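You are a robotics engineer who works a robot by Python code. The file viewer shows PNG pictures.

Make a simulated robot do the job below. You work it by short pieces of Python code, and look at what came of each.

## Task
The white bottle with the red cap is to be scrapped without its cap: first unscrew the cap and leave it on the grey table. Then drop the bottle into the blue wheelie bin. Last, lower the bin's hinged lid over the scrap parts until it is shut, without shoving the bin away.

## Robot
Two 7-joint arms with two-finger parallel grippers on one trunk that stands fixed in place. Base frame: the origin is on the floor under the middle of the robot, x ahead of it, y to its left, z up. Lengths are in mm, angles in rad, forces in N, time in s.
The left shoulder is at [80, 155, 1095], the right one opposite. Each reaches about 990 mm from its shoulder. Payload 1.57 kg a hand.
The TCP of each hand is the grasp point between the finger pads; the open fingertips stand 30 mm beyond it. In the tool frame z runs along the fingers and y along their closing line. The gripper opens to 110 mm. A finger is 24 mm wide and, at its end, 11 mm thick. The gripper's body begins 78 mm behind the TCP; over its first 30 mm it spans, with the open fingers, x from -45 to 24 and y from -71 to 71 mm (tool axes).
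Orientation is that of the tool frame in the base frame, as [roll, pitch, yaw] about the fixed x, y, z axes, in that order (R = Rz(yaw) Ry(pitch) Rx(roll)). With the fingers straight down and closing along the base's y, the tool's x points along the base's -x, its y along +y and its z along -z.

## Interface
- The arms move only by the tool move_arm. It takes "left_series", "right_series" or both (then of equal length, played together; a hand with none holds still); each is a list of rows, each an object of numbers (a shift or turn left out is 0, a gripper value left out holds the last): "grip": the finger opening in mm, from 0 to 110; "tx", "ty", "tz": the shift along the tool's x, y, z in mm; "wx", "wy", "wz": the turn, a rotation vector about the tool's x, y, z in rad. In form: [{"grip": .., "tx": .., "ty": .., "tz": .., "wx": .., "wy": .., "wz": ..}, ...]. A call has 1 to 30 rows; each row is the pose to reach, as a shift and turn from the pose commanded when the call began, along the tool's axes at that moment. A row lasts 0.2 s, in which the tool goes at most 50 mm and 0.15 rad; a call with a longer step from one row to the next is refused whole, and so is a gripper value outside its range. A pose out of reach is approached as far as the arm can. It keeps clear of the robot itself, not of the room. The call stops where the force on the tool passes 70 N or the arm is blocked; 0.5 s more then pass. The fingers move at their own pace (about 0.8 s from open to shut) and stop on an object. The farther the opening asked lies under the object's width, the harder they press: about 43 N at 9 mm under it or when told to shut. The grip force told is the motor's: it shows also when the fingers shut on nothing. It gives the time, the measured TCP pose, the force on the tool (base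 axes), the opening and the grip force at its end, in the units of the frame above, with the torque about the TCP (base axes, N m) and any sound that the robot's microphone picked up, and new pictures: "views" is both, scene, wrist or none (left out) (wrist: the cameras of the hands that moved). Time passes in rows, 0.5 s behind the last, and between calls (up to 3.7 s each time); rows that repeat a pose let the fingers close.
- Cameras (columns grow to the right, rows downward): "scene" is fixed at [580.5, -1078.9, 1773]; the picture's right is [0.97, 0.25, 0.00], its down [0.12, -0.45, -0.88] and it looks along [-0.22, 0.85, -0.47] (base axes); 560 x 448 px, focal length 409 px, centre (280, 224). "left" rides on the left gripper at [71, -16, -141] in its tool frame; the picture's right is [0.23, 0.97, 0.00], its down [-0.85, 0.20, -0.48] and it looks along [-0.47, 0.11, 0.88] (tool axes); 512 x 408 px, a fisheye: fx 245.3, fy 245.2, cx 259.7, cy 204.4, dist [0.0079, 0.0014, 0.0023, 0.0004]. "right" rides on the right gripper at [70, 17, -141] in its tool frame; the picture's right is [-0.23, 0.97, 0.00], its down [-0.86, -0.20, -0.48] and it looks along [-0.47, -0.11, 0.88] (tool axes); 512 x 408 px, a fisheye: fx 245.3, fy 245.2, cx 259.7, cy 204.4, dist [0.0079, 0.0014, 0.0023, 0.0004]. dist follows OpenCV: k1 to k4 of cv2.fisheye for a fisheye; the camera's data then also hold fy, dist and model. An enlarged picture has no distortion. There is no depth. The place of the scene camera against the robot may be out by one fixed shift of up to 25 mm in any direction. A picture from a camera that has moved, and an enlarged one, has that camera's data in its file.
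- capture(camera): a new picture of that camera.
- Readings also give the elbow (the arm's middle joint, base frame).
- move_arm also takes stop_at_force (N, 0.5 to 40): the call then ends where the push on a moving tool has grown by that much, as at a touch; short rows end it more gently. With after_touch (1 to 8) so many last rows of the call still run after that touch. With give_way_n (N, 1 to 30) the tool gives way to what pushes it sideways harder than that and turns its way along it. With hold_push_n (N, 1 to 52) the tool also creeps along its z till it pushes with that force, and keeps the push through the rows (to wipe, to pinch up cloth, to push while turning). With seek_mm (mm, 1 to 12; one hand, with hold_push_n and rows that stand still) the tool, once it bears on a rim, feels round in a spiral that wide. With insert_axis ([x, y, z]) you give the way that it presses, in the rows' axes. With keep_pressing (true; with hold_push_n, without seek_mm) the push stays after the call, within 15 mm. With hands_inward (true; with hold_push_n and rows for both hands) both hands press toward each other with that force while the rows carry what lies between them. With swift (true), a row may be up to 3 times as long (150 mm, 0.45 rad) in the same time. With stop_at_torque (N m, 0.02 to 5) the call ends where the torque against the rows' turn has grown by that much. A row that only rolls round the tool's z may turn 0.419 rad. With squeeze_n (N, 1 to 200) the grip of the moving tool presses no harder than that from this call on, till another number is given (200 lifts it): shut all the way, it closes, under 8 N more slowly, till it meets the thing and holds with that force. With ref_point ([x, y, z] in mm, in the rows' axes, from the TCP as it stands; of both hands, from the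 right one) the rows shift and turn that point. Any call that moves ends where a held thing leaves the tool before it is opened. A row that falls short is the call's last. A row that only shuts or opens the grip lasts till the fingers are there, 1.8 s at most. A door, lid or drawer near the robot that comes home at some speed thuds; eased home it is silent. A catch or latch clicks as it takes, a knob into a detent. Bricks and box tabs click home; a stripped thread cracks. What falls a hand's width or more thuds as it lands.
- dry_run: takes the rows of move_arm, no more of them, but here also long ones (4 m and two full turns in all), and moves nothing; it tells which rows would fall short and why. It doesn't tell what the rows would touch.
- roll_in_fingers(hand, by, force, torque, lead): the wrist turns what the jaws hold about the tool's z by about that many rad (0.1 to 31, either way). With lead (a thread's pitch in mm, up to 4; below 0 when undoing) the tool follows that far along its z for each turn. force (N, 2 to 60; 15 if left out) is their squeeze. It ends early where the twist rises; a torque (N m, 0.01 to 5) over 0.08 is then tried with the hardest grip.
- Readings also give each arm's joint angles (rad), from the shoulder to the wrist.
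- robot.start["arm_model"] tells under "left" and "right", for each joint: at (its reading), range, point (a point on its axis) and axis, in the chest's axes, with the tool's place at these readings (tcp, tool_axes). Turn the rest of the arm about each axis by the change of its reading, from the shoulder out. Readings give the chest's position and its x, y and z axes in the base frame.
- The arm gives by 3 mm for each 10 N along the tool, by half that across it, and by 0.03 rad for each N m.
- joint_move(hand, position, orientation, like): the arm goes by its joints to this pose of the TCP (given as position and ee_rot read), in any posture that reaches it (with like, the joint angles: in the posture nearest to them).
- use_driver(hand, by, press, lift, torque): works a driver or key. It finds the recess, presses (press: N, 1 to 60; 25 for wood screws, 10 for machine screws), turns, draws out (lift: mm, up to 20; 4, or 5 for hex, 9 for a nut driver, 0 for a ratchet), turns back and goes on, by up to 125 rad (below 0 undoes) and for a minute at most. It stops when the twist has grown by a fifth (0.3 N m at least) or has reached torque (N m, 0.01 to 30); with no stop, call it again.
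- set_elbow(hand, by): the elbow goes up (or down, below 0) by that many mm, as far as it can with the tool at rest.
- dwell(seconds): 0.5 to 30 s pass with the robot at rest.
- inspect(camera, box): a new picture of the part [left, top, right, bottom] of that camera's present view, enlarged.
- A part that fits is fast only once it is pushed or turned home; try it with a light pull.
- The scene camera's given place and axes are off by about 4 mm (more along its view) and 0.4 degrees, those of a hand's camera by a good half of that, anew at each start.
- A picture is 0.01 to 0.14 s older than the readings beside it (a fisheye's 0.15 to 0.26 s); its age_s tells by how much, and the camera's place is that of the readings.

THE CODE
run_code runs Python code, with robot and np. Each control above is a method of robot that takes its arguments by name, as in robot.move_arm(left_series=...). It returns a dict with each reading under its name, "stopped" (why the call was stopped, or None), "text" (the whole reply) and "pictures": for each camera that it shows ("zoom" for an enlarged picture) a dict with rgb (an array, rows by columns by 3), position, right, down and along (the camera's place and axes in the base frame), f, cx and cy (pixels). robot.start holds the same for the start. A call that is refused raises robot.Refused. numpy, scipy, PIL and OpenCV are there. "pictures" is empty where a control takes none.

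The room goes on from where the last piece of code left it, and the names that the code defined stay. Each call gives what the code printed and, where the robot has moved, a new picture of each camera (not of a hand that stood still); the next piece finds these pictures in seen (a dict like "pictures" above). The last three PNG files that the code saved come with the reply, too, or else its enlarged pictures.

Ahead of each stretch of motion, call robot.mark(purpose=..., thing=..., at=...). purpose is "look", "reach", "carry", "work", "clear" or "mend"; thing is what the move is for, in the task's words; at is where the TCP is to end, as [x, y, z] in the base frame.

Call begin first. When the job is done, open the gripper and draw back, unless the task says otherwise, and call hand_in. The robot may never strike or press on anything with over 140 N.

Request:
begin()

```text
The code runs in /workdir/runs/start0.
clock: 0.0
left_position: [494.7, 154.4, 1340.3]
left_ee_rot: [-3.14, -0.001, 3.14]
left_contact_force: [0.2, 0.7, 0.9]
left_moment: [0.02, -0.04, 0.01]
left_gripper_width: 109.8
left_grip_force: 0.2
left_joint angles: [-0.19, 0.113, -0.003, 1.283, -0.161, 1.772, 0.157]
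left_elbow: [160.5, 200.7, 1480.5]
right_position: [223.3, -576.1, 1340.4]
right_ee_rot: [3.14, 0.001, -3.142]
right_contact_force: [-1.0, 0.4, 0.1]
right_moment: [0.01, -0.03, 0.01]
right_gripper_width: 109.8
right_grip_force: 0.2
right_joint angles: [0.997, 0.037, -0.194, 1.175, -0.052, 1.782, -1.203]
right_elbow: [102.7, -260.3, 1473.7]
chest position: [82.2, -0.5, 1094.3]
chest axes: [[1.0, 0.0, -0.0021], [0.0, 1.0, 0.0007], [0.0021, -0.0007, 1.0]]
at 0 s; pictures: scene, right, left
```

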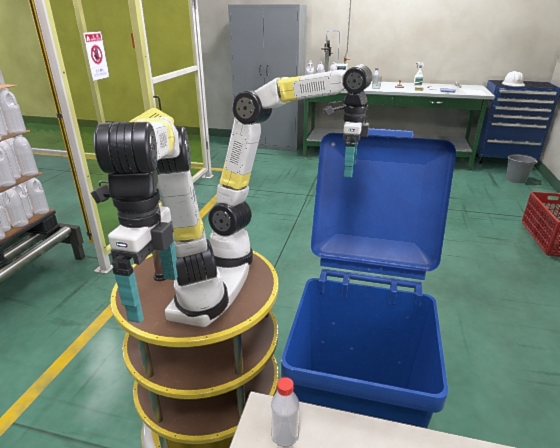

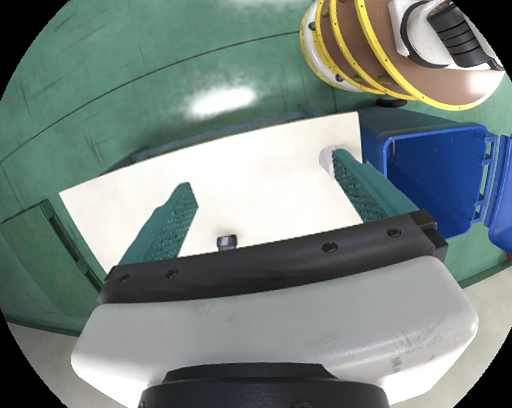

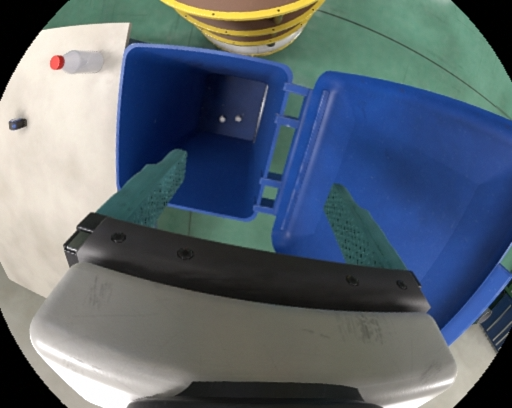

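```python
import json
s=robot.start
print(s.keys())
for k,v in s.items():
    if k not in('pictures',): print(k,v)
for c,p in s['pictures'].items():
    print(c,{k:v for k,v in p.items() if k!='rgb'})
r=robot.inspect(camera='scene',box=[220,340,360,448])
print(r['text'])
r2=robot.inspect(camera='scene',box=[260,110,490,440])
r3=robot.inspect(camera='left',box=[0,10,160,140])
```

```text
dict_keys(['stopped', 'text', 'clock', 'left_position', 'left_ee_rot', 'left_contact_force', 'left_moment', 'left_gripper_width', 'left_grip_force', 'left_joint angles', 'left_elbow', 'right_position', 'right_ee_rot', 'right_contact_force', 'right_moment', 'right_gripper_width', 'right_grip_force', 'right_joint angles', 'right_elbow', 'chest position', 'chest axes', 'pictures', 'arm_model'])
stopped None
text clock: 0.0
left_position: [494.7, 154.4, 1340.3]
left_ee_rot: [-3.14, -0.001, 3.14]
left_contact_force: [0.2, 0.7, 0.9]
left_moment: [0.02, -0.04, 0.01]
left_gripper_width: 109.8
left_grip_force: 0.2
left_joint angles: [-0.19, 0.113, -0.003, 1.283, -0.161, 1.772, 0.157]
left_elbow: [160.5, 200.7, 1480.5]
right_position: [223.3, -576.1, 1340.4]
right_ee_rot: [3.14, 0.001, -3.142]
right_contact_force: [-1.0, 0.4, 0.1]
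right_moment: [0.01, -0.03, 0.01]
right_gripper_width: 109.8
right_grip_force: 0.2
right_joint angles: [0.997, 0.037, -0.194, 1.175, -0.052, 1.782, -1.203]
right_elbow: [102.7, -260.3, 1473.7]
chest position: [82.2, -0.5, 1094.3]
chest axes: [[1.0, 0.0, -0.0021], [0.0, 1.0, 0.0007], [0.0021, -0.0007, 1.0]]
clock 0.0
left_position [494.7, 154.4, 1340.3]
left_ee_rot [-3.14, -0.001, 3.14]
left_contact_force [0.2, 0.7, 0.9]
left_moment [0.02, -0.04, 0.01]
left_gripper_width 109.8
left_grip_force 0.2
left_joint angles [-0.19, 0.113, -0.003, 1.283, -0.161, 1.772, 0.157]
left_elbow [160.5, 200.7, 1480.5]
right_position [223.3, -576.1, 1340.4]
right_ee_rot [3.14, 0.001, -3.142]
right_contact_force [-1.0, 0.4, 0.1]
right_moment [0.01, -0.03, 0.01]
right_gripper_width 109.8
right_grip_force 0.2
right_joint angles [0.997, 0.037, -0.194, 1.175, -0.052, 1.782, -1.203]
right_elbow [102.7, -260.3, 1473.7]
chest position [82.2, -0.5, 1094.3]
chest axes [[1.0, 0.0, -0.0021], [0.0, 1.0, 0.0007], [0.0021, -0.0007, 1.0]]
arm_model {'left': {'at': [-0.19007, 0.11432, -0.00332, 1.28282, -0.16022, 1.77099, 0.15673], 'range': [[-2.25147, 2.25147], [-1.46608, 2.05949], [-2.56563, 2.56563], [0.03491, 2.56563], [-2.86234, 2.86234], [-2.00713, 2.00713], [-3.00197, 3.00197]], 'point': [[-2.0, 131.8, -147.9], [-2.3, 155.8, 0.2], [10.6, 172.0, 116.0], [78.5, 202.1, 383.1], [179.5, 192.3, 442.8], [408.3, 156.2, 490.6], [408.5, 156.1, 420.6]], 'axis': [[-0.0021, 0.16, 0.9871], [0.1893, 0.9693, -0.1567], [-0.11, -0.1377, -0.9843], [0.186, 0.97, -0.1565], [-0.9674, 0.153, -0.2019], [0.1562, 0.9877, -0.0002], [-0.0031, 0.0007, 1.0]], 'slides': [False, False, False, False, False, False, False], 'tcp': [409.0, 156.0, 247.6], 'tool_axes': [[-1.0, 0.0001, -0.0031], [0.0001, 1.0, -0.0007], [0.0031, -0.0007, -1.0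]]}, 'right': {'at': [0.99571, 0.03613, -0.19303, 1.17478, -0.05201, 1.78233, -1.20288], 'range': [[-2.25147, 2.25147], [-1.46608, 2.05949], [-2.56563, 2.56563], [0.03491, 2.56563], [-2.86234, 2.86234], [-2.00713, 2.00713], [-3.00197, 3.00197]], 'point': [[-2.0, -130.4, -147.7], [-2.3, -154.2, 0.4], [-0.2, -176.4, 115.9], [19.0, -263.1, 378.5], [53.1, -357.9, 439.7], [136.0, -573.6, 489.7], [136.3, -573.6, 419.7]], 'axis': [[0.0021, 0.1586, -0.9873], [0.839, 0.537, 0.088], [0.0176, -0.1884, 0.9819], [0.9277, 0.3693, 0.0543], [0.3508, -0.9123, 0.2115], [0.9331, 0.3596, 0.0035], [0.0038, -0.0003, -1.0]], 'slides': [False, False, False, False, False, False, False], 'tcp': [137.0, -573.7, 246.7], 'tool_axes': [[-1.0, 0.0001, -0.0038], [0.0001, 1.0, -0.0003], [0.0038, -0.0003, -1.0]]}}
scene {'position': array([  580.5, -1078.9,  1773. ]), 'right': array([0.9677, 0.2521, 0.    ]), 'down': array([ 0.1181, -0.4533, -0.8835]), 'along': array([-0.2227,  0.855 , -0.4684]), 'f': 408.6, 'cx': 280.0, 'cy': 224.0, 'age_s': 0.108}
right {'position': array([ 151.3, -559.4, 1482. ]), 'right': array([0.227 , 0.9739, 0.0011]), 'down': array([ 0.8557, -0.2   ,  0.4773]), 'along': array([ 0.4651, -0.1074, -0.8788]), 'f': 245.3, 'cx': 259.7, 'cy': 204.4, 'fy': 245.2, 'dist': array([0.0079, 0.0014, 0.0023, 0.0004]), 'model': 'fisheye', 'age_s': 0.233}
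left {'position': array([ 423.6,  137.5, 1480.1]), 'right': array([-2.268e-01,  9.740e-01,  8.000e-04]), 'down': array([0.8561, 0.199 , 0.4768]), 'along': array([ 0.4643,  0.1087, -0.879 ]), 'f': 245.3, 'cx': 259.7, 'cy': 204.4, 'fy': 245.2, 'dist': array([0.0079, 0.0014, 0.0023, 0.0004]), 'model': 'fisheye', 'age_s': 0.175}
4.00 times; it has an f, cx and cy of its own
at 0 s; pictures: 002_zoom.png, 003_zoom.png, 004_zoom.png
```

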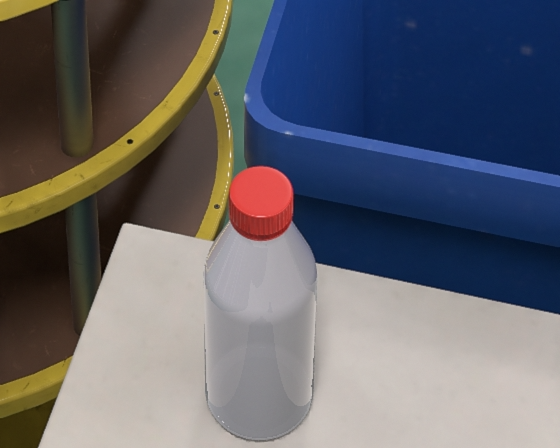

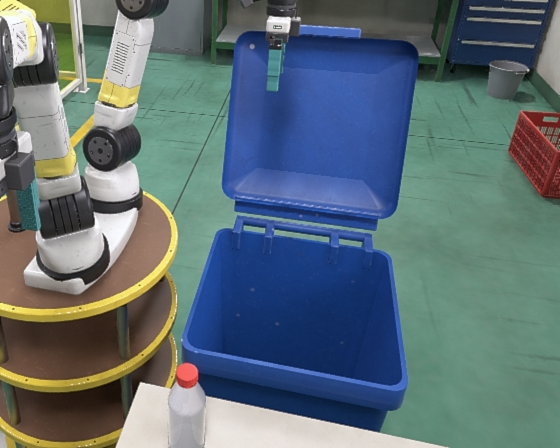

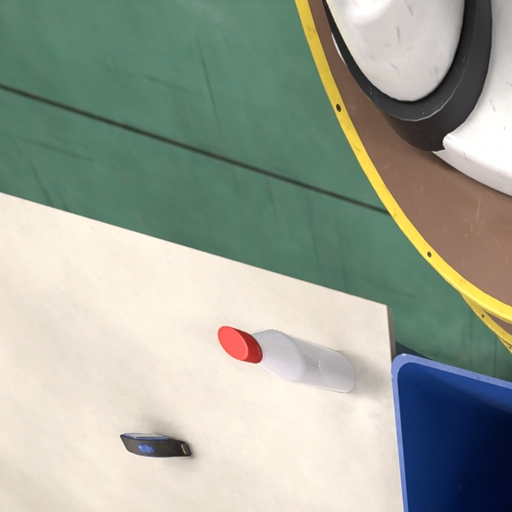

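```python
import cv2
from PIL import Image, ImageDraw
from scipy.spatial.transform import Rotation as Rot
np.set_printoptions(precision=3,suppress=True,linewidth=160)
def ray(p,u,v):
    if p.get('model')=='fisheye':
        K=np.array([[p['f'],0,p['cx']],[0,p['fy'],p['cy']],[0,0,1.]])
        x,y=cv2.fisheye.undistortPoints(np.array([[[u,v]]],float),K,np.array(p['dist'],float)).ravel()
    else:
        x=(u-p['cx'])/p['f'];y=(v-p['cy'])/p.get('fy',p['f'])
    d=x*np.array(p['right'])+y*np.array(p['down'])+np.array(p['along'])
    return np.array(p['position'],float),d/np.linalg.norm(d)
def proj(p,P):
    d=np.array(P,float)-p['position']
    c=np.array([d@p['right'],d@p['down'],d@p['along']])
    if p.get('model')=='fisheye':
        r=np.hypot(c[0],c[1]);th=np.arctan2(r,c[2]);k=p['dist']
        td=th*(1+k[0]*th**2+k[1]*th**4+k[2]*th**6+k[3]*th**8)
        return np.array([p['cx']+p['f']*td*c[0]/r,p['cy']+p['fy']*td*c[1]/r])
    return np.array([p['cx']+p['f']*c[0]/c[2],p['cy']+p.get('fy',p['f'])*c[1]/c[2]])
def tri(*obs):
    A=np.zeros((3,3));b=np.zeros(3);rs=[ray(*o) for o in obs]
    for o,d in rs:
        M=np.eye(3)-np.outer(d,d);A+=M;b+=M@o
    X=np.linalg.solve(A,b)
    return X,[round(float(np.linalg.norm(np.cross(X-o,d))),1) for o,d in rs]
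def onz(p,u,v,z):
    o,d=ray(p,u,v);return o+d*(z-o[2])/d[2]
Zs1=r['pictures']['zoom'];Zs2=r2['pictures']['zoom'];Zl1=r3['pictures']['zoom']
for z in (Zs1,Zs2,Zl1): print({k:v for k,v in z.items() if k!='rgb'})
S0,L0,R0=[s['pictures'][k] for k in('scene','left','right')]
print('cap top',tri((Zs1,261.5,191),(Zl1,234,342)))
print('table corner',tri((Zs1,124,224),(Zl1,387,305),(R0,359,112)))
print('bin corner',tri((Zs2,185,342),(Zl1,397,357)))
Zl2=robot.inspect(camera='left',box=[100,20,340,240])['pictures']['zoom']
Zl3=robot.inspect(camera='left',box=[260,50,512,330])['pictures']['zoom']
Zr1=robot.inspect(camera='right',box=[300,80,512,270])['pictures']['zoom']
```

```text
{'position': array([  580.5, -1078.9,  1773. ]), 'right': array([0.968, 0.252, 0.   ]), 'down': array([ 0.118, -0.453, -0.883]), 'along': array([-0.223,  0.855, -0.468]), 'f': 1634.4, 'cx': 240.0, 'cy': -448.0, 'age_s': 0.108}
{'position': array([  580.5, -1078.9,  1773. ]), 'right': array([0.968, 0.252, 0.   ]), 'down': array([ 0.118, -0.453, -0.883]), 'along': array([-0.223,  0.855, -0.468]), 'f': 554.7, 'cx': 179.9, 'cy': 154.8, 'age_s': 0.108}
{'position': array([ 423.6,  137.5, 1480.1]), 'right': array([-0.227,  0.974,  0.001]), 'down': array([0.856, 0.199, 0.477]), 'along': array([ 0.464,  0.109, -0.879]), 'f': 275.3, 'cx': 590.2, 'cy': 590.2, 'age_s': 0.175}
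cap top (array([ 417.03 , -395.179,  956.042]), [0.9, 0.9])
table corner (array([ 288.795, -287.001,  765.347]), [4.0, 2.0, 3.3])
bin corner (array([ 372.052, -228.936,  847.904]), [1.4, 1.4])
at 0 s; pictures: 005_zoom.png, 006_zoom.png, 007_zoom.png
```

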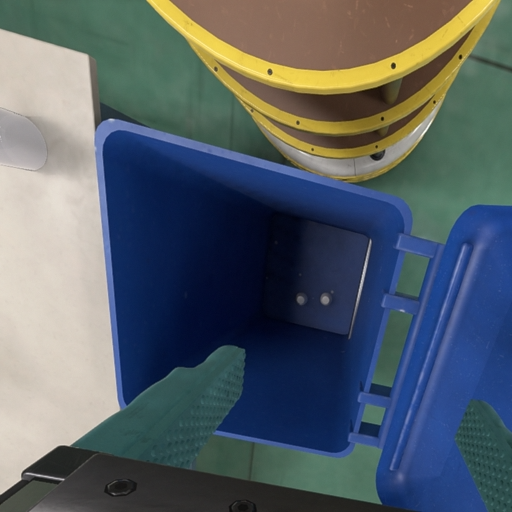

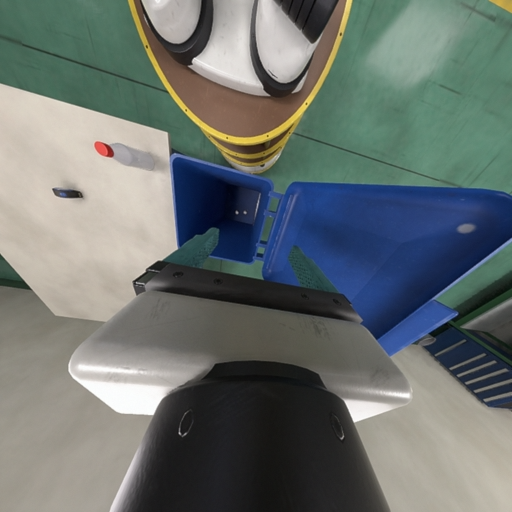

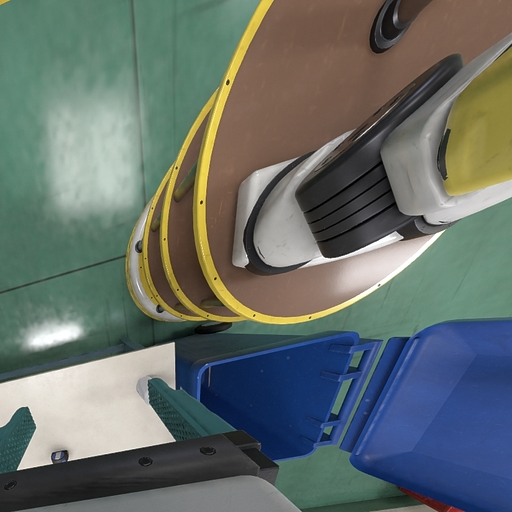

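```python
Zs3=robot.inspect(camera='scene',box=[300,230,460,320])['pictures']['zoom']
Zs4=robot.inspect(camera='scene',box=[305,110,470,210])['pictures']['zoom']
Zr2=robot.inspect(camera='right',box=[430,110,512,260])['pictures']['zoom']
```

```text
at 0 s; pictures: 008_zoom.png, 009_zoom.png, 010_zoom.png
```

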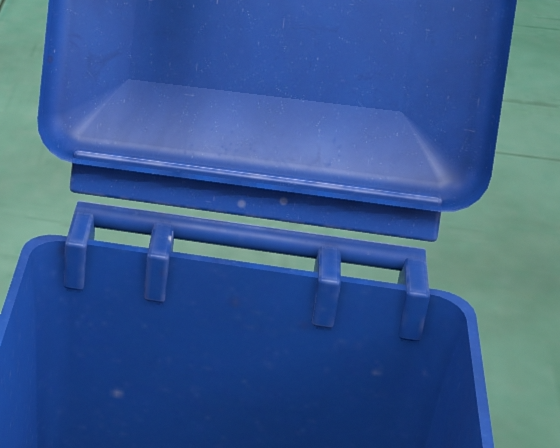

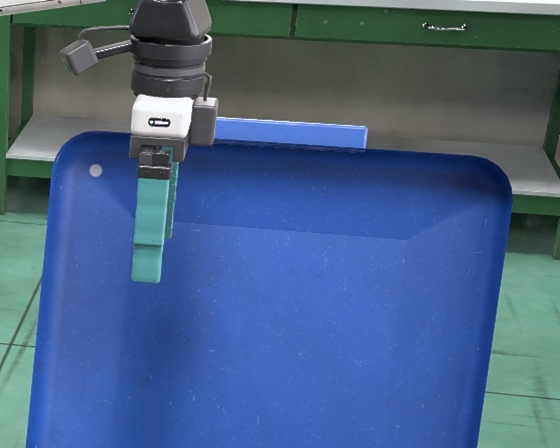

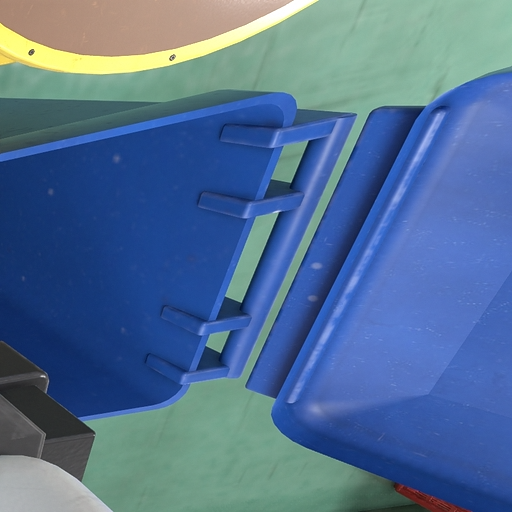

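```python
print('bracket near end',tri((Zs3,79,203),(Zr2,356,114),(Zl2,444,243)))
print('bracket far end',tri((Zs3,426,250),(Zr2,240,377),(Zl2,381,447)))
print('br1 low',tri((Zs3,75,289),(Zr2,221,133)))
print('br4 low',tri((Zs3,411,338),(Zr2,147,360)))
print('dot',tri((Zs4,96,170),(Zl3,465,228)))
print('dot lid skirt1',tri((Zs3,241,204),(Zr2,317,266)))
print('dot lid skirt2',tri((Zs3,284,201),(Zr2,313,298)))
print('lid ridge near',tri((Zs3,76,153),(Zr2,444,111),(Zl2,469,245)))
print('lid ridge far',tri((Zs3,441,200),(Zr2,292,403),(Zl2,395,470)))
print('lid skirt near',tri((Zs3,71,191),(Zr2,371,109)))
print('lid skirt far',tri((Zs3,437,241),(Zr2,246,387)))
Zl4=robot.inspect(camera='left',box=[420,230,512,350])['pictures']['zoom']
Zl5=robot.inspect(camera='left',box=[420,80,512,200])['pictures']['zoom']
Zs5=robot.inspect(camera='scene',box=[270,330,460,440])['pictures']['zoom']
```

```text
bracket near end (array([404.424, 268.691, 856.358]), [0.5, 0.9, 1.1])
bracket far end (array([777.863, 268.225, 858.291]), [2.5, 0.6, 2.0])
br1 low (array([415.152, 192.904, 793.519]), [0.1, 0.1])
br4 low (array([771.386, 195.852, 794.3  ]), [1.5, 1.5])
dot (array([ 399.107,  425.735, 1318.187]), [3.0, 3.0])
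dot lid skirt1 (array([581.752, 262.859, 888.456]), [0.5, 0.5])
dot lid skirt2 (array([626.515, 269.663, 894.659]), [1.2, 1.2])
lid ridge near (array([398.905, 291.042, 908.219]), [4.5, 2.0, 2.9])
lid ridge far (array([791.033, 293.647, 908.283]), [2.6, 4.1, 2.1])
lid skirt near (array([394.979, 261.338, 874.339]), [1.0, 1.0])
lid skirt far (array([789.302, 270.927, 869.623]), [1.8, 1.8])
at 0 s; pictures: 011_zoom.png, 012_zoom.png, 013_zoom.png
```

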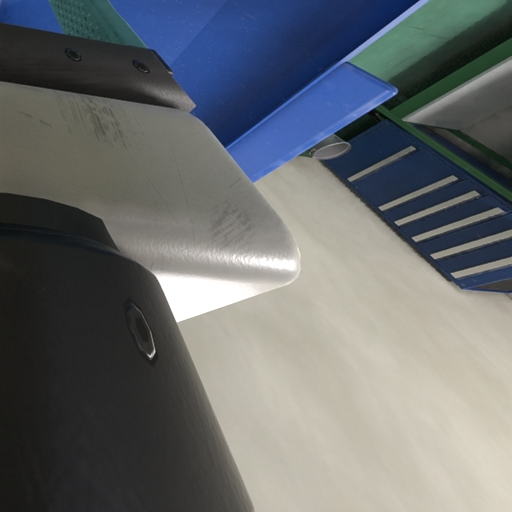

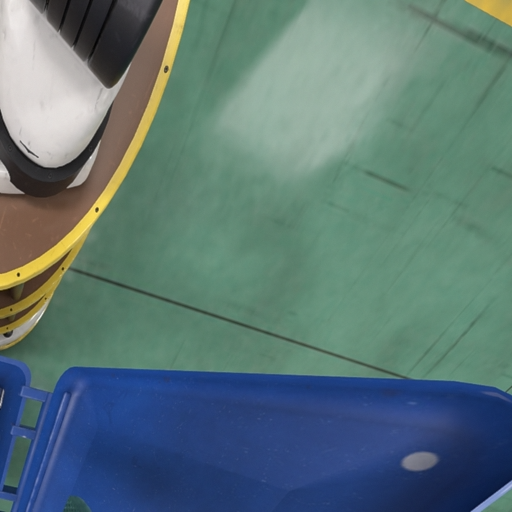

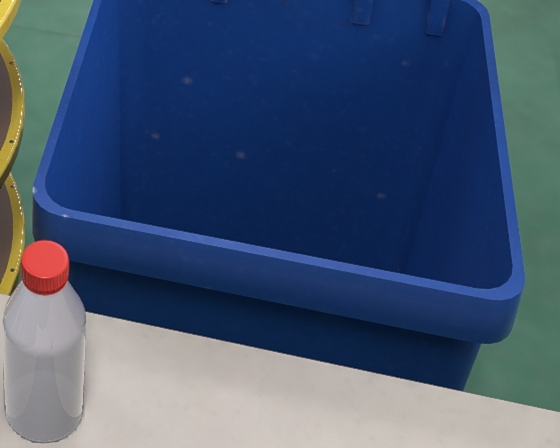

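```python
def line_x(*obs):
    # line parallel to x: intersect in y,z
    A=[];b=[]
    for p,u,v in obs:
        o,d=ray(p,u,v);n=np.array([d[2],-d[1]]);n/=np.linalg.norm(n);A.append(n);b.append(n@o[1:])
    yz=np.linalg.lstsq(np.array(A),np.array(b),rcond=None)[0]
    xs=[]
    for p,u,v in obs:
        o,d=ray(p,u,v);t=(yz-o[1:])@d[1:]/(d[1:]@d[1:]);xs.append(round(o[0]+t*d[0]))
    return yz,xs,np.array(A)@yz-b
print('handle top',line_x((Zs4,367,127),(Zs4,217,118),(Zl4,398,90),(Zl4,253,182)))
print('handle base',line_x((Zs4,366,149),(Zs4,217,140),(Zl4,345,62),(Zl4,226,149)))
print('lid top edge',line_x((Zs4,470,156),(Zs4,100,131),(Zl4,427,1),(Zl4,350,58)))
print('front rim outer',line_x((Zs5,70,219),(Zs5,490,300),(Zl2,96,150),(Zl2,118,400)))
print('rear rim outer',line_x((Zs3,50,236),(Zs3,440,291),(Zl2,411,225),(Zl2,377,350)))
for z in (845,850):
    print([onz(Zs5,*q,z).round() for q in [(35,180),(93,0),(523,270),(490,15)]])
    print([onz(Zl2,*q,z).round() for q in [(115,119),(395,194),(335,457),(220,436)]])
# table edge
print('table edge', line_x((Zs1,124,224),(Zs1,559,314),(Zl1,387,305),(Zl2,91,55)))
for z in (755,760,765):
    print(z,[onz(R0,*q,z).round() for q in [(359,112),(60,191),(227,242)]], onz(Zs1,259,437,z),onz(Zl1,355,375,z),onz(Zl1,190,450,z))
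```

```text
handle top (array([ 370.245, 1398.803]), [672, 524, 485, 582], array([ 0.37 , -0.377, -0.216,  0.223]))
handle base (array([ 389.389, 1370.986]), [676, 526, 492, 595], array([ 0.602, -0.615,  0.426, -0.414]))
lid top edge (array([ 388.718, 1371.747]), [777, 402, 445, 488], array([ 0.158, -0.159,  0.088, -0.087]))
front rim outer (array([-244.039,  841.319]), [405, 798, 406, 798], array([-1.783,  1.781,  0.023, -0.018]))
rear rim outer (array([212.612, 847.274]), [382, 793, 394, 591], array([-1.753,  1.746,  0.949, -0.942]))
[array([ 360., -209.,  845.]), array([356.,  93., 845.]), array([ 830., -202.,  845.]), array([828., 186., 845.])]
[array([ 365., -213.,  845.]), array([361., 179., 845.]), array([828., 184., 845.]), array([831., -50., 845.])]
[array([ 361., -214.,  850.]), array([357.,  87., 850.]), array([ 829., -207.,  850.]), array([827., 180., 850.])]
[array([ 365., -210.,  850.]), array([361., 179., 850.]), array([825., 183., 850.]), array([828., -48., 850.])]
table edge (array([-286.925,  763.802]), [286, 605, 291, 291], array([-1.837,  1.832, -1.127,  1.134]))
755 [array([ 292., -280.,  755.]), array([  284., -1447.,   755.]), array([ 664., -803.,  755.])] [ 421.907 -420.365  755.   ] [ 417.149 -371.407  755.   ] [ 654.769 -771.981  755.   ]
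760 [array([ 291., -281.,  760.]), array([  283., -1441.,   760.]), array([ 660., -802.,  760.])] [ 422.686 -423.6    760.   ] [ 417.193 -367.897  760.   ] [ 653.175 -765.709  760.   ]
765 [array([ 290., -283.,  765.]), array([  282., -1435.,   765.]), array([ 657., -800.,  765.])] [ 423.464 -426.834  765.   ] [ 417.238 -364.388  765.   ] [ 651.581 -759.438  765.   ]
at 0 s; pictures: none, as the robot has not moved
```

```python
Zs6=robot.inspect(camera='scene',box=[240,370,335,448])['pictures']['zoom']
Zl6=robot.inspect(camera='left',box=[45,40,110,85])['pictures']['zoom']
Zr3=robot.inspect(camera='right',box=[190,205,270,270])['pictures']['zoom']
```

```text
at 0 s; pictures: 014_zoom.png, 015_zoom.png, 016_zoom.png
```

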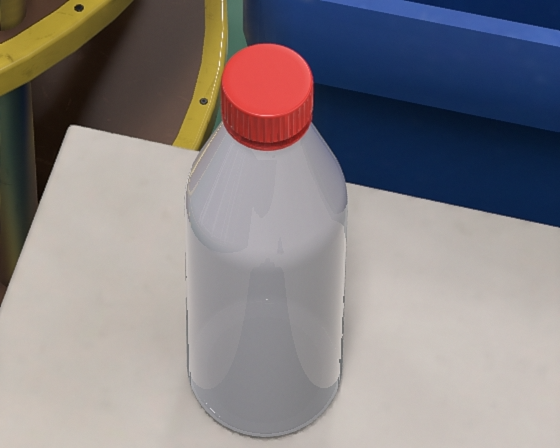

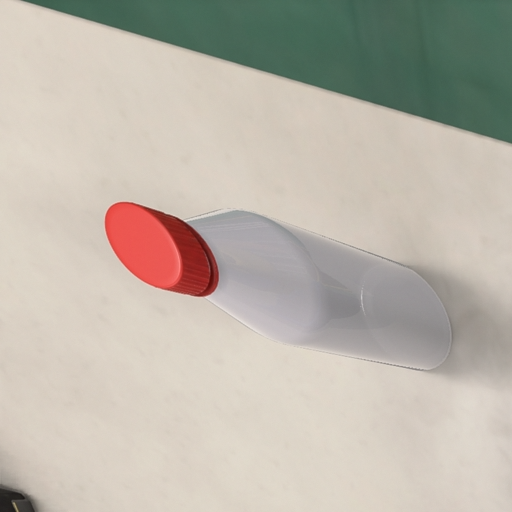

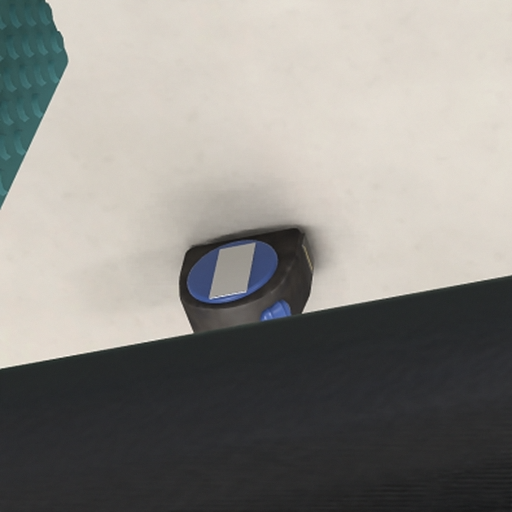

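```python
C,e=tri((Zs6,267.5,80),(Zl6,144,245));print(C,e,Zs6['f'],Zl6['f'])
def circ(c,rad,z,n=60):
    a=np.linspace(0,2*np.pi,n);return np.c_[c[0]+rad*np.cos(a),c[1]+rad*np.sin(a),np.full(n,z)]
def overlay(p,curves,name,scale=1):
    im=Image.fromarray(p['rgb']).resize((p['rgb'].shape[1]*scale,p['rgb'].shape[0]*scale),Image.LANCZOS);d=ImageDraw.Draw(im)
    for c in curves:
        pts=[tuple((proj(p,q)+0.0)*scale) for q in c]
        if len(pts)==1:
            x,y=pts[0];d.ellipse([x-3,y-3,x+3,y+3],outline=(0,255,0))
        else: d.line(pts,fill=(0,255,0),width=1)
    im.save(name)
cs=[circ(C,19.5,C[2]),circ(C,19.5,C[2]-18),circ(C,35.5,875),circ(C,35.5,764)]
overlay(Zs6,cs,'a.png',2);overlay(Zl6,cs,'b.png',2)
```

```text
[ 417.839 -396.277  956.699] [1.6, 1.6] 2346.9 694.2
at 0 s; pictures: a.png, b.png
```

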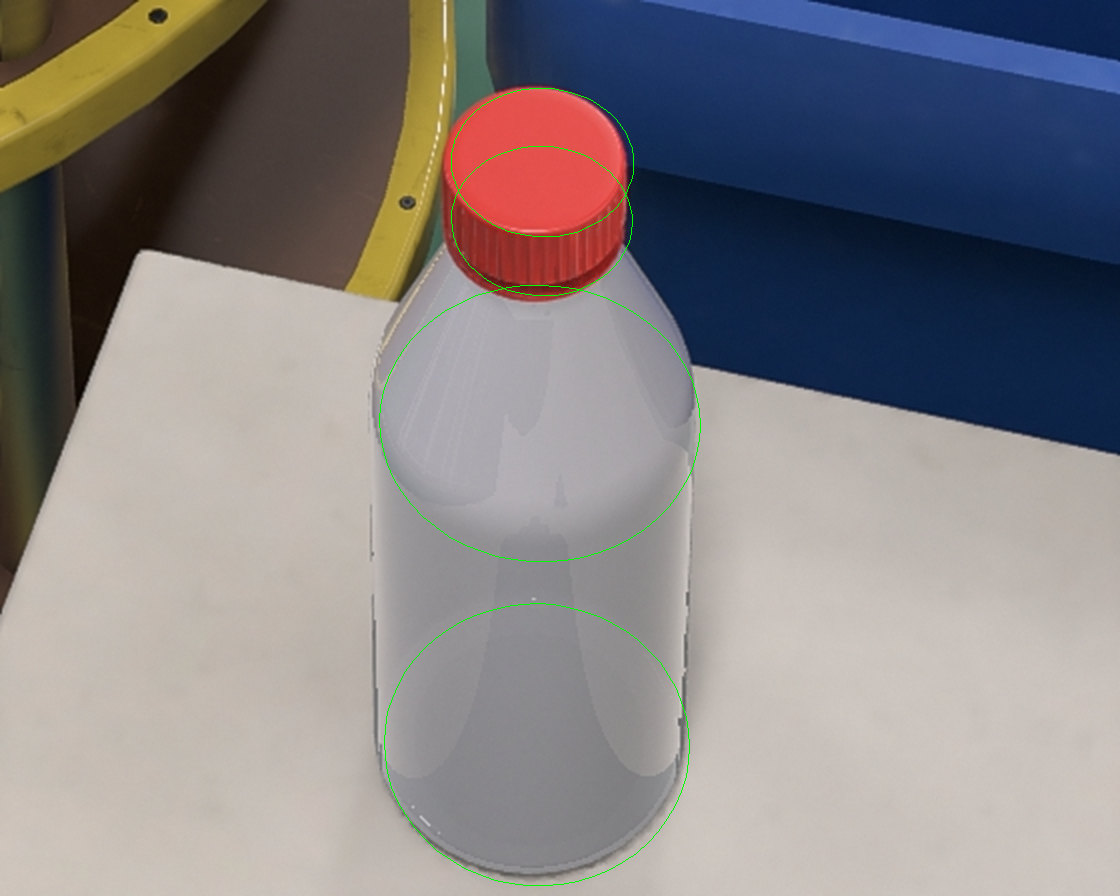

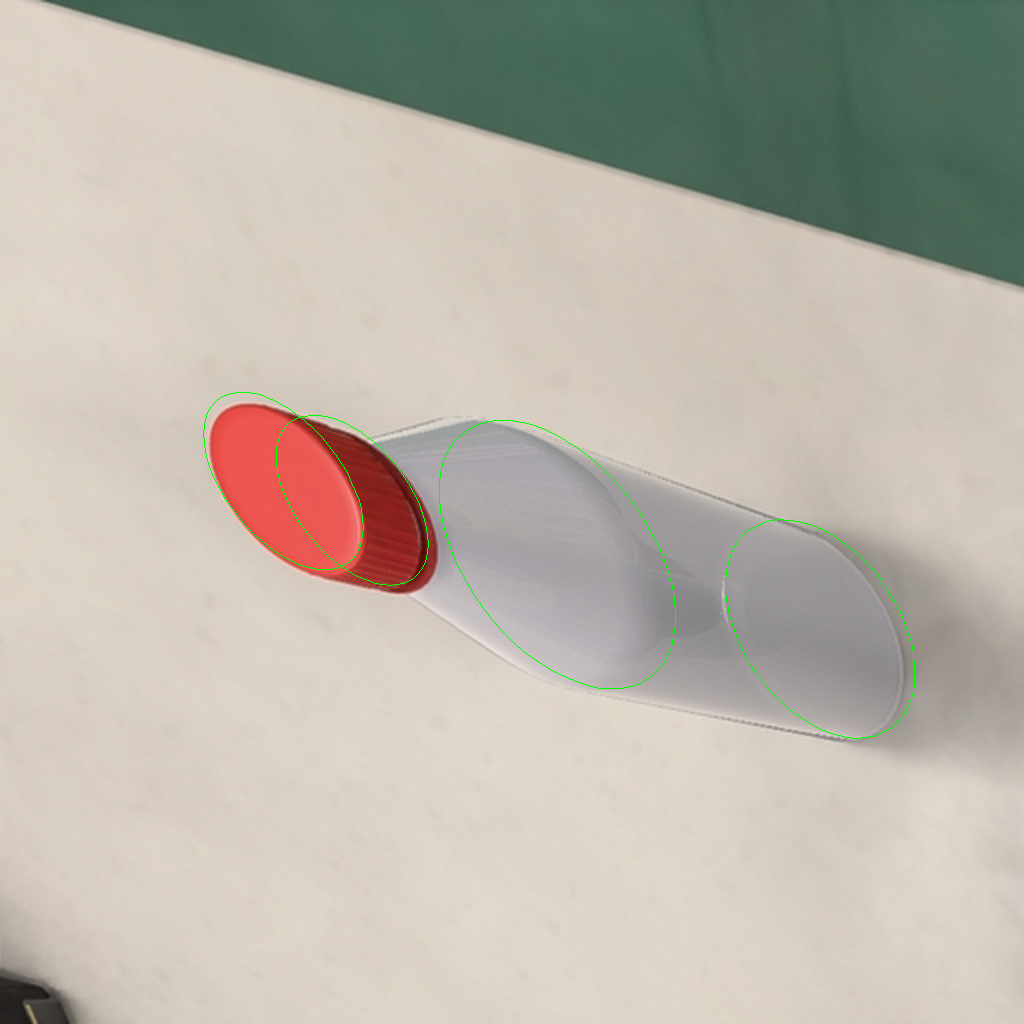

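```python
from scipy.optimize import least_squares
from scipy.spatial.transform import Slerp
AM=s['arm_model'];CP=np.array(s['chest position']);CA=np.array(s['chest axes']).T
def fk(h,q):
    m=AM[h];Rm=np.eye(3);t=np.zeros(3);pts=[]
    for i in range(7):
        p=np.array(m['point'][i]);a=np.array(m['axis'][i]);a=a/np.linalg.norm(a)
        pts.append(Rm@p+t)
        Ri=Rot.from_rotvec(a*(q[i]-m['at'][i])).as_matrix()
        t=t+Rm@(p-Ri@p);Rm=Rm@Ri
    P=Rm@np.array(m['tcp'])+t;T=Rm@np.array(m['tool_axes']).T
    return CA@P+CP,CA@T,np.array([CA@p+CP for p in pts])
def ik(h,P,Rm,q0,w=0.5):
    rg=np.array(AM[h]['range'])
    def f(q):
        p,T,_=fk(h,q);return np.r_[(p-P),300*Rot.from_matrix(T@Rm.T).as_rotvec(),w*(q-q0)]
    o=least_squares(f,np.clip(q0,rg[:,0]+.02,rg[:,1]-.02),bounds=(rg[:,0]+.01,rg[:,1]-.01))
    return o.x,np.linalg.norm(o.fun[:6])
st=dict(s)
def pose(h,r=None):
    r=r or st
    return np.array(r[h+'_position'],float),Rot.from_euler('xyz',r[h+'_ee_rot']).as_matrix()
def side(az,tilt,up=1):
    az=np.radians(az);t=np.radians(tilt)
    z=np.array([np.cos(az)*np.cos(t),np.sin(az)*np.cos(t),-np.sin(t)])
    x=up*np.array([np.cos(az)*np.sin(t),np.sin(az)*np.sin(t),np.cos(t)])
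    return np.c_[x,np.cross(z,x),z]
def row(P0,R0_,P,Rm,g=None):
    t=R0_.T@(np.array(P)-P0);w=Rot.from_matrix(R0_.T@Rm).as_rotvec()
    d=dict(tx=t[0],ty=t[1],tz=t[2],wx=w[0],wy=w[1],wz=w[2])
    if g is not None:d['grip']=g
    return {k:float(v) for k,v in d.items()}
def track(h,P0,R0_,P1,R1,q,n=12):
    sl=Slerp([0,1],Rot.from_matrix([R0_,R1]));worst=0
    for u in np.linspace(0,1,n+1)[1:]:
        q,e=ik(h,P0+(P1-P0)*u,sl(u).as_matrix(),q);worst=max(worst,e)
    return q,worst
print(fk('left',s['left_joint angles'])[0],fk('right',s['right_joint angles'])[0])
B=np.array([418,-396,850.])
for h,azs in (('left',(-60,-75,-90,-105,-120)),('right',(0,30,45,60,90))):
    P0,R0_=pose(h)
    for az in azs:
        Rm=side(az,28)
        q,e=track(h,P0,R0_,B,Rm,np.array(s[h+'_joint angles']))
        print(h,az,q.round(2),round(e,1),fk(h,q)[2][3].round(),fk(h,q)[2][5].round())
        print('   ',robot.dry_run(**{h+'_series':[row(P0,R0_,B,Rm)]})['text'])
# pedestal
print(tri((Zs1,130,141),(Zl1,339,108)),tri((Zs1,216,32),(Zl1,429,254)))
```

```text
[ 491.158  155.598 1341.631] [ 219.049 -574.893 1339.82 ]
left -60 [-1.88  1.64 -1.12  2.04  2.85  1.09  1.37] 10.6 [  -6. -229. 1112.] [ 315. -214.  975.]
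    every row is in reach
left -75 [-0.74  1.06  0.12  2.01  2.71  0.81 -0.13] 0.0 [ 343.  -64. 1290.] [ 362. -189.  964.]
    every row is in reach
left -90 [-0.5   1.1   0.29  1.9   2.22  0.62 -0.05] 0.0 [ 396.   -6. 1266.] [ 418. -181.  964.]
    every row is in reach
left -105 [-0.29  1.21  0.53  1.73  1.41  0.43  0.42] 0.0 [ 438.   48. 1219.] [ 474. -189.  964.]
    every row is in reach
left -120 [-0.41  1.23  0.36  1.52  1.    0.74  0.77] 0.0 [ 425.   10. 1217.] [ 525. -210.  964.]
    every row is in reach
right 0 [ 1.01  0.76 -0.12  2.53  2.15  1.23 -0.26] 0.0 [ 234. -447. 1309.] [ 203. -396.  964.]
    every row is in reach
right 30 [ 1.04  0.75 -0.16  2.21  1.46  1.13  0.03] 0.0 [ 226. -451. 1310.] [ 232. -503.  964.]
    every row is in reach
right 45 [ 1.    0.79 -0.17  2.04  1.18  1.19  0.16] 0.0 [ 239. -451. 1299.] [ 266. -548.  964.]
    every row is in reach
right 60 [ 0.95  0.84 -0.18  1.87  0.95  1.29  0.24] 0.0 [ 258. -451. 1284.] [ 311. -582.  964.]
    every row is in reach
right 90 [ 0.84  0.95 -0.16  1.55  0.58  1.52  0.28] 0.0 [ 303. -441. 1248.] [ 418. -611.  964.]
    every row is in reach
(array([ 211.892, -260.207,  858.256]), [80.4, 80.4]) (array([ 278.61 , -158.886,  854.219]), [44.9, 44.9])
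at 0 s; pictures: scene
```

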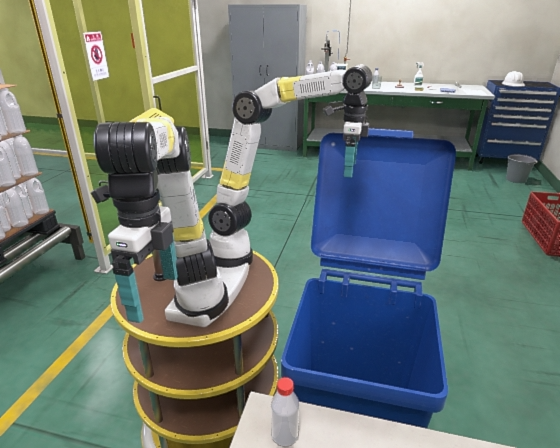

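```python
from scipy.interpolate import CubicSpline
cmd={h:pose(h,s) for h in('left','right')}
def ease(n,a=0.2):
    # trapezoid speed profile
    t=np.linspace(0,1,2001);v=np.minimum(1,np.minimum(t,1-t)/a);x=np.cumsum(v);x/=x[-1]
    return np.interp(np.linspace(0,1,n+1)[1:],t,x)
def bez(pts,u):
    pts=[np.array(p,float) for p in pts]
    while len(pts)>1: pts=[a+(b-a)*u for a,b in zip(pts,pts[1:])]
    return pts[0]
def mkrows(h,poses):
    P0,R0_=cmd[h];out=[];prev=np.zeros(3)
    for P,Rm,g in poses:
        d=row(P0,R0_,P,Rm,g);w=np.array([d['wx'],d['wy'],d['wz']]);n=np.linalg.norm(w)
        if n>1e-6:
            c=[w/n*(n+2*np.pi*k) for k in(-1,0,1)];w=min(c,key=lambda x:np.linalg.norm(x-prev))
        prev=w;d['wx'],d['wy'],d['wz']=[float(x) for x in w]
        out.append({k:round(v,5) for k,v in d.items()})
    return out
def steps(h,poses):
    P,Rm=cmd[h];a=b=0
    for P1,R1,_ in poses:
        a=max(a,np.linalg.norm(P1-P));b=max(b,Rot.from_matrix(Rm.T@R1).magnitude());P,Rm=P1,R1
    return round(a,1),round(b,3)
def sim(h,poses,every=2):
    q=np.array(st[h+'_joint angles'])
    for i,(P,Rm,_) in enumerate(poses):
        q,e=ik(h,P,Rm,q)
        if i%every==every-1 or i==len(poses)-1:
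            pts=fk(h,q)[2];print(i,P.round(),q.round(2),round(e,1),'elb',pts[3].round(),'wr',pts[5].round())
def go(left=None,right=None,**kw):
    global st
    a={}
    if left:a['left_series']=mkrows('left',left)
    if right:a['right_series']=mkrows('right',right)
    r=robot.move_arm(**a,**kw);st.update(r)
    for h,ps in(('left',left),('right',right)):
        if ps: cmd[h]=pose(h) if r['stopped'] else (np.array(ps[-1][0]),ps[-1][1])
    print(r['text']);return r
def Rz(a):return Rot.from_rotvec([0,0,a]).as_matrix()
N=22
RL=side(-95,30);GL=np.array([418,-396,852.]);preL=GL-105*RL[:,2]
P0,Ra=cmd['left'];sl=Slerp([0,1],Rot.from_matrix([Ra,RL]))
Lp=[(bez([P0,preL-190*RL[:,2]+[20,0,40],preL],u),sl(u).as_matrix(),110) for u in ease(N)]
P0,Ra=cmd['right'];preR=np.array([418,-396,1045.])
Rp=[(bez([P0,preR+[-20,-20,170],preR],u),Ra@Rz(3.1*u),110-40*u) for u in ease(N)]
print(steps('left',Lp),steps('right',Rp))
sim('left',Lp);sim('right',Rp)
print(robot.dry_run(left_series=mkrows('left',Lp),right_series=mkrows('right',Rp))['text'])
```

```text
(np.float64(44.2), 0.1) (np.float64(27.6), 0.176)
1 [ 493.  139. 1325.] [-0.2   0.12  0.    1.32 -0.13  1.74  0.22] 0.0 elb [ 165.  199. 1477.] wr [ 498.  144. 1568.]
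3 [ 488.   95. 1280.] [-0.23  0.14  0.02  1.45 -0.05  1.65  0.39] 0.0 elb [ 170.  195. 1476.] wr [ 508.  116. 1521.]
5 [ 480.   33. 1218.] [-0.27  0.18  0.03  1.6   0.07  1.5   0.59] 0.0 elb [ 185.  186. 1473.] wr [ 517.   79. 1454.]
7 [ 472.  -26. 1160.] [-0.3   0.25  0.05  1.72  0.21  1.32  0.74] 0.0 elb [ 207.  174. 1467.] wr [ 523.   47. 1386.]
9 [ 464.  -82. 1106.] [-0.31  0.33  0.07  1.82  0.36  1.15  0.83] 0.0 elb [ 234.  160. 1457.] wr [ 523.   19. 1319.]
11 [ 456. -134. 1057.] [-0.32  0.42  0.1   1.91  0.54  0.97  0.86] 0.0 elb [ 265.  145. 1443.] wr [ 517.   -7. 1254.]
13 [ 449. -183. 1011.] [-0.3   0.53  0.16  1.97  0.75  0.8   0.83] 0.0 elb [ 299.  132. 1422.] wr [ 506.  -30. 1191.]
15 [ 441. -229.  970.] [-0.26  0.66  0.27  2.02  1.02  0.63  0.72] 0.0 elb [ 337.  124. 1392.] wr [ 489.  -52. 1130.]
17 [ 433. -270.  934.] [-0.19  0.81  0.41  2.05  1.37  0.49  0.48] 0.0 elb [ 379.  122. 1349.] wr [ 468.  -75. 1074.]
19 [ 428. -297.  912.] [-0.2   0.9   0.45  2.06  1.72  0.47  0.21] 0.0 elb [ 400.  110. 1320.] wr [ 450.  -90. 1038.]
21 [ 426. -305.  904.] [-0.21  0.93  0.44  2.06  1.84  0.5   0.13] 0.0 elb [ 404.  102. 1312.] wr [ 444.  -96. 1026.]
1 [ 232. -568. 1334.] [ 0.97  0.03 -0.18  1.21 -0.06  1.76 -1.08] 0.0 elb [ 102. -260. 1474.] wr [ 232. -568. 1577.]
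3 [ 258. -544. 1314.] [ 0.92 -0.02 -0.12  1.33 -0.08  1.69 -0.74] 0.0 elb [  95. -245. 1478.] wr [ 258. -545. 1557.]
5 [ 292. -513. 1284.] [ 0.88 -0.05 -0.05  1.47 -0.1   1.59 -0.27] 0.0 elb [  89. -232. 1481.] wr [ 291. -514. 1527.]
7 [ 322. -486. 1253.] [ 0.85 -0.07  0.02  1.59 -0.1   1.5   0.19] 0.0 elb [  88. -226. 1482.] wr [ 321. -486. 1496.]
9 [ 348. -462. 1220.] [ 0.83 -0.06  0.08  1.69 -0.11  1.41  0.64] 0.0 elb [  91. -225. 1482.] wr [ 348. -462. 1463.]
11 [ 370. -441. 1187.] [ 0.81 -0.05  0.13  1.78 -0.12  1.31  1.08] 0.0 elb [  97. -228. 1481.] wr [ 370. -442. 1430.]
13 [ 388. -424. 1152.] [ 0.78 -0.02  0.16  1.85 -0.13  1.22  1.5 ] 0.0 elb [ 106. -235. 1480.] wr [ 388. -425. 1395.]
15 [ 402. -411. 1116.] [ 0.76  0.02  0.18  1.92 -0.15  1.12  1.91] 0.0 elb [ 118. -244. 1477.] wr [ 402. -412. 1359.]
17 [ 412. -402. 1080.] [ 0.73  0.07  0.18  1.98 -0.17  1.02  2.31] 0.0 elb [ 133. -254. 1472.] wr [ 412. -402. 1323.]
19 [ 417. -397. 1054.] [ 0.71  0.1   0.17  2.02 -0.19  0.95  2.58] 0.0 elb [ 144. -262. 1468.] wr [ 417. -398. 1297.]
21 [ 418. -396. 1045.] [ 0.7   0.12  0.16  2.03 -0.19  0.93  2.67] 0.0 elb [ 148. -264. 1467.] wr [ 418. -396. 1288.]
every row is in reach
at 0 s; pictures: scene
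```

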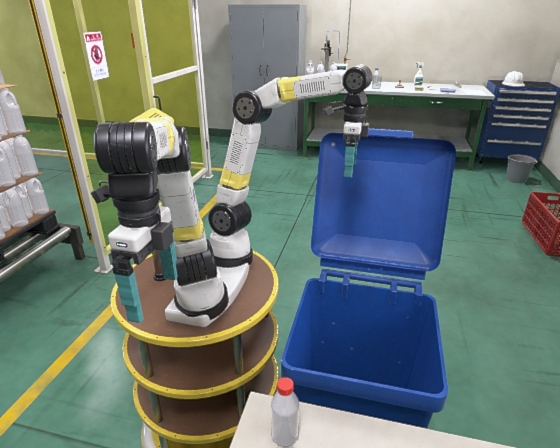

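```python
N=25
P0,Ra=cmd['left'];sl=Slerp([0,1],Rot.from_matrix([Ra,RL]))
Lp=[(bez([P0,preL-190*RL[:,2]+[20,0,40],preL],u),sl(u).as_matrix(),110) for u in ease(N)]
P0,Ra=cmd['right'];preR=np.array([418,-396,1040.])
Rp=[(bez([P0,preR+[-20,-20,170],preR],u),Ra@Rz(2.95*u),110-40*u) for u in ease(N)]
print(steps('left',Lp),steps('right',Rp))
robot.mark(purpose='reach',thing='white bottle and its red cap',at=GL.tolist())
r=go(Lp,Rp)
```

```text
(np.float64(39.2), 0.088) (np.float64(24.7), 0.148)
clock: 6.0
left_position: [425.0, -304.0, 904.9]
left_ee_rot: [3.138, -1.044, -1.652]
left_contact_force: [-0.2, 1.2, -0.3]
left_moment: [-0.01, -0.01, 0.03]
left_gripper_width: 109.8
left_grip_force: 0.0
left_joint angles: [-0.145, 0.951, 0.524, 2.079, 1.866, 0.431, 0.066]
left_elbow: [412.3, 119.8, 1304.8]
right_position: [416.6, -394.9, 1039.9]
right_ee_rot: [3.141, 0.003, 0.194]
right_contact_force: [-0.3, 0.8, 0.3]
right_moment: [0.01, 0.0, 0.01]
right_gripper_width: 70.1
right_grip_force: 0.1
right_joint angles: [0.665, 0.11, 0.12, 2.049, -0.192, 0.909, 2.515]
right_elbow: [147.9, -261.1, 1466.9]
left joints allow a turn about the tool's z of: [3.316, -4.014]
right joints allow a turn about the tool's z of: [0.524, -5.585]
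chest position: [82.7, 0.0, 1095.2]
chest axes: [[1.0, 0.0, -0.0028], [0.0, 1.0, 0.001], [0.0028, -0.001, 1.0]]
at 6 s; pictures: scene, right, left
```

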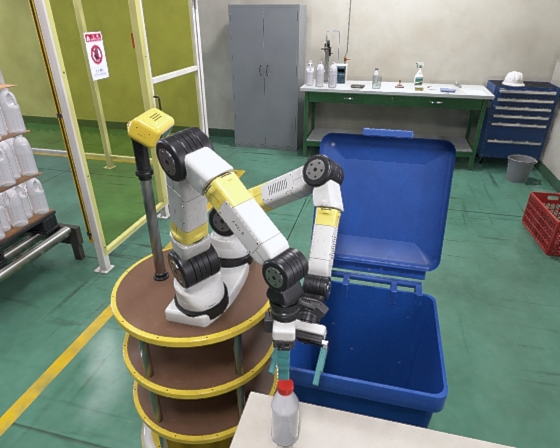

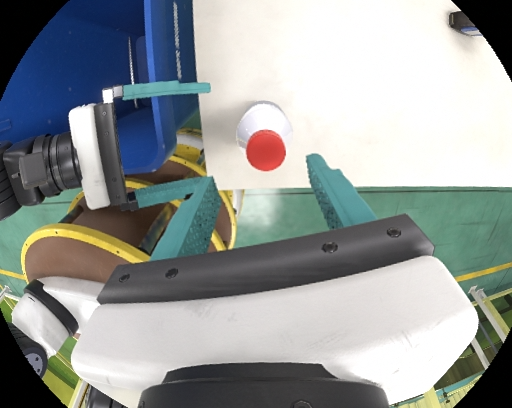

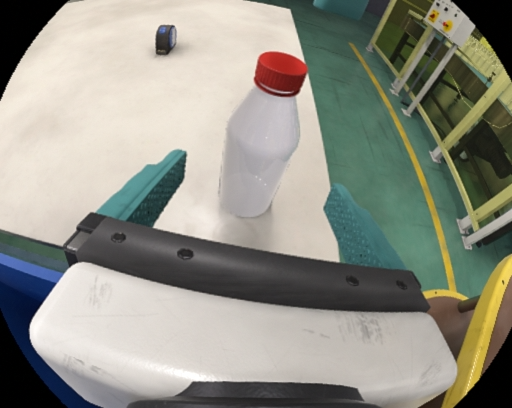

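```python
L1,R1,S1=seen['left'],seen['right'],seen['scene']
Zl7=robot.inspect(camera='left',box=[190,40,350,225])['pictures']['zoom']
Zr4=robot.inspect(camera='right',box=[220,90,310,180])['pictures']['zoom']
Zs7=robot.inspect(camera='scene',box=[345,110,440,170])['pictures']['zoom']
def redmask(p):
    a=p['rgb'].astype(int);m=((a[...,0]>1.6*a[...,1])&(a[...,0]>1.6*a[...,2])&(a[...,0]>50)).astype(np.uint8)
    n,l,stt,c=cv2.connectedComponentsWithStats(m);k=1+np.argmax(stt[1:,4]);return (l==k).astype(np.uint8),c[k],stt[k]
print(redmask(Zl7)[1:],redmask(Zr4)[1:],Zl7['f'],Zr4['f'])
```

```text
(array([276.458, 131.442]), array([  211,    65,   137,   138, 14299], dtype=int32)) (array([257.731, 355.749]), array([  155,   243,   207,   224, 36378], dtype=int32)) 555.1 1248.3
at 6 s; pictures: 032_zoom.png, 033_zoom.png, 034_zoom.png
```

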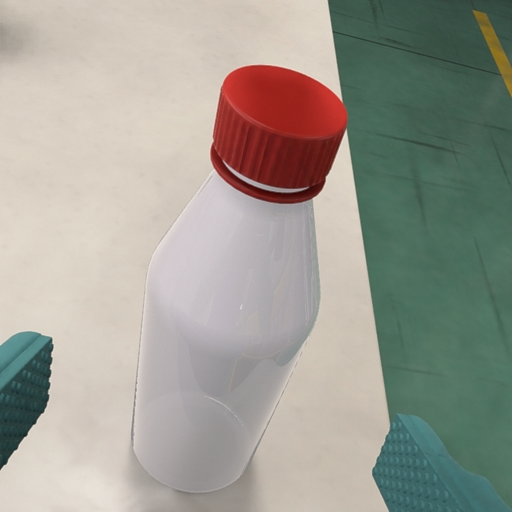

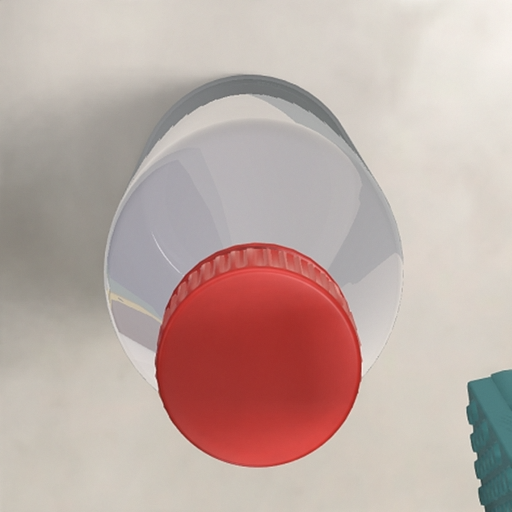

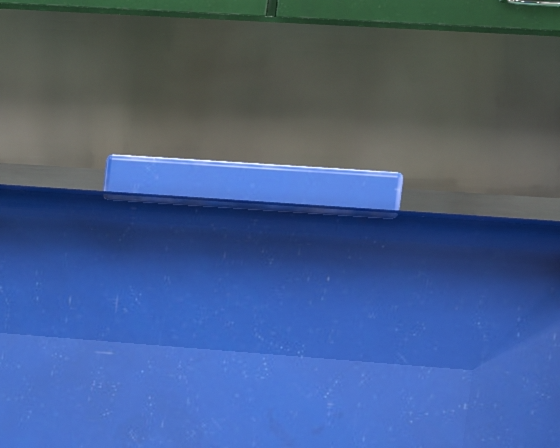

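```python
C,e=tri((Zl7,285,101),(Zr4,259,366));print(C,e)
cs=[circ(C,19.3,C[2]),circ(C,19.3,C[2]-19),circ(C,35.5,880),circ(C,35.5,765)]
overlay(Zl7,cs,'a.png',2);overlay(Zr4,cs,'b.png',2)
print('tab near corner',tri((Zs7,107,155),(Zl4,398,90)),'base',tri((Zs7,104,196),(Zl4,345,62)))
```

```text
[ 419.798 -400.337  951.118] [0.2, 0.2]
tab near corner (array([ 500.334,  426.223, 1381.688]), [2.7, 2.7]) base (array([ 501.319,  422.082, 1358.623]), [1.3, 1.3])
at 6 s; pictures: a.png, b.png
```

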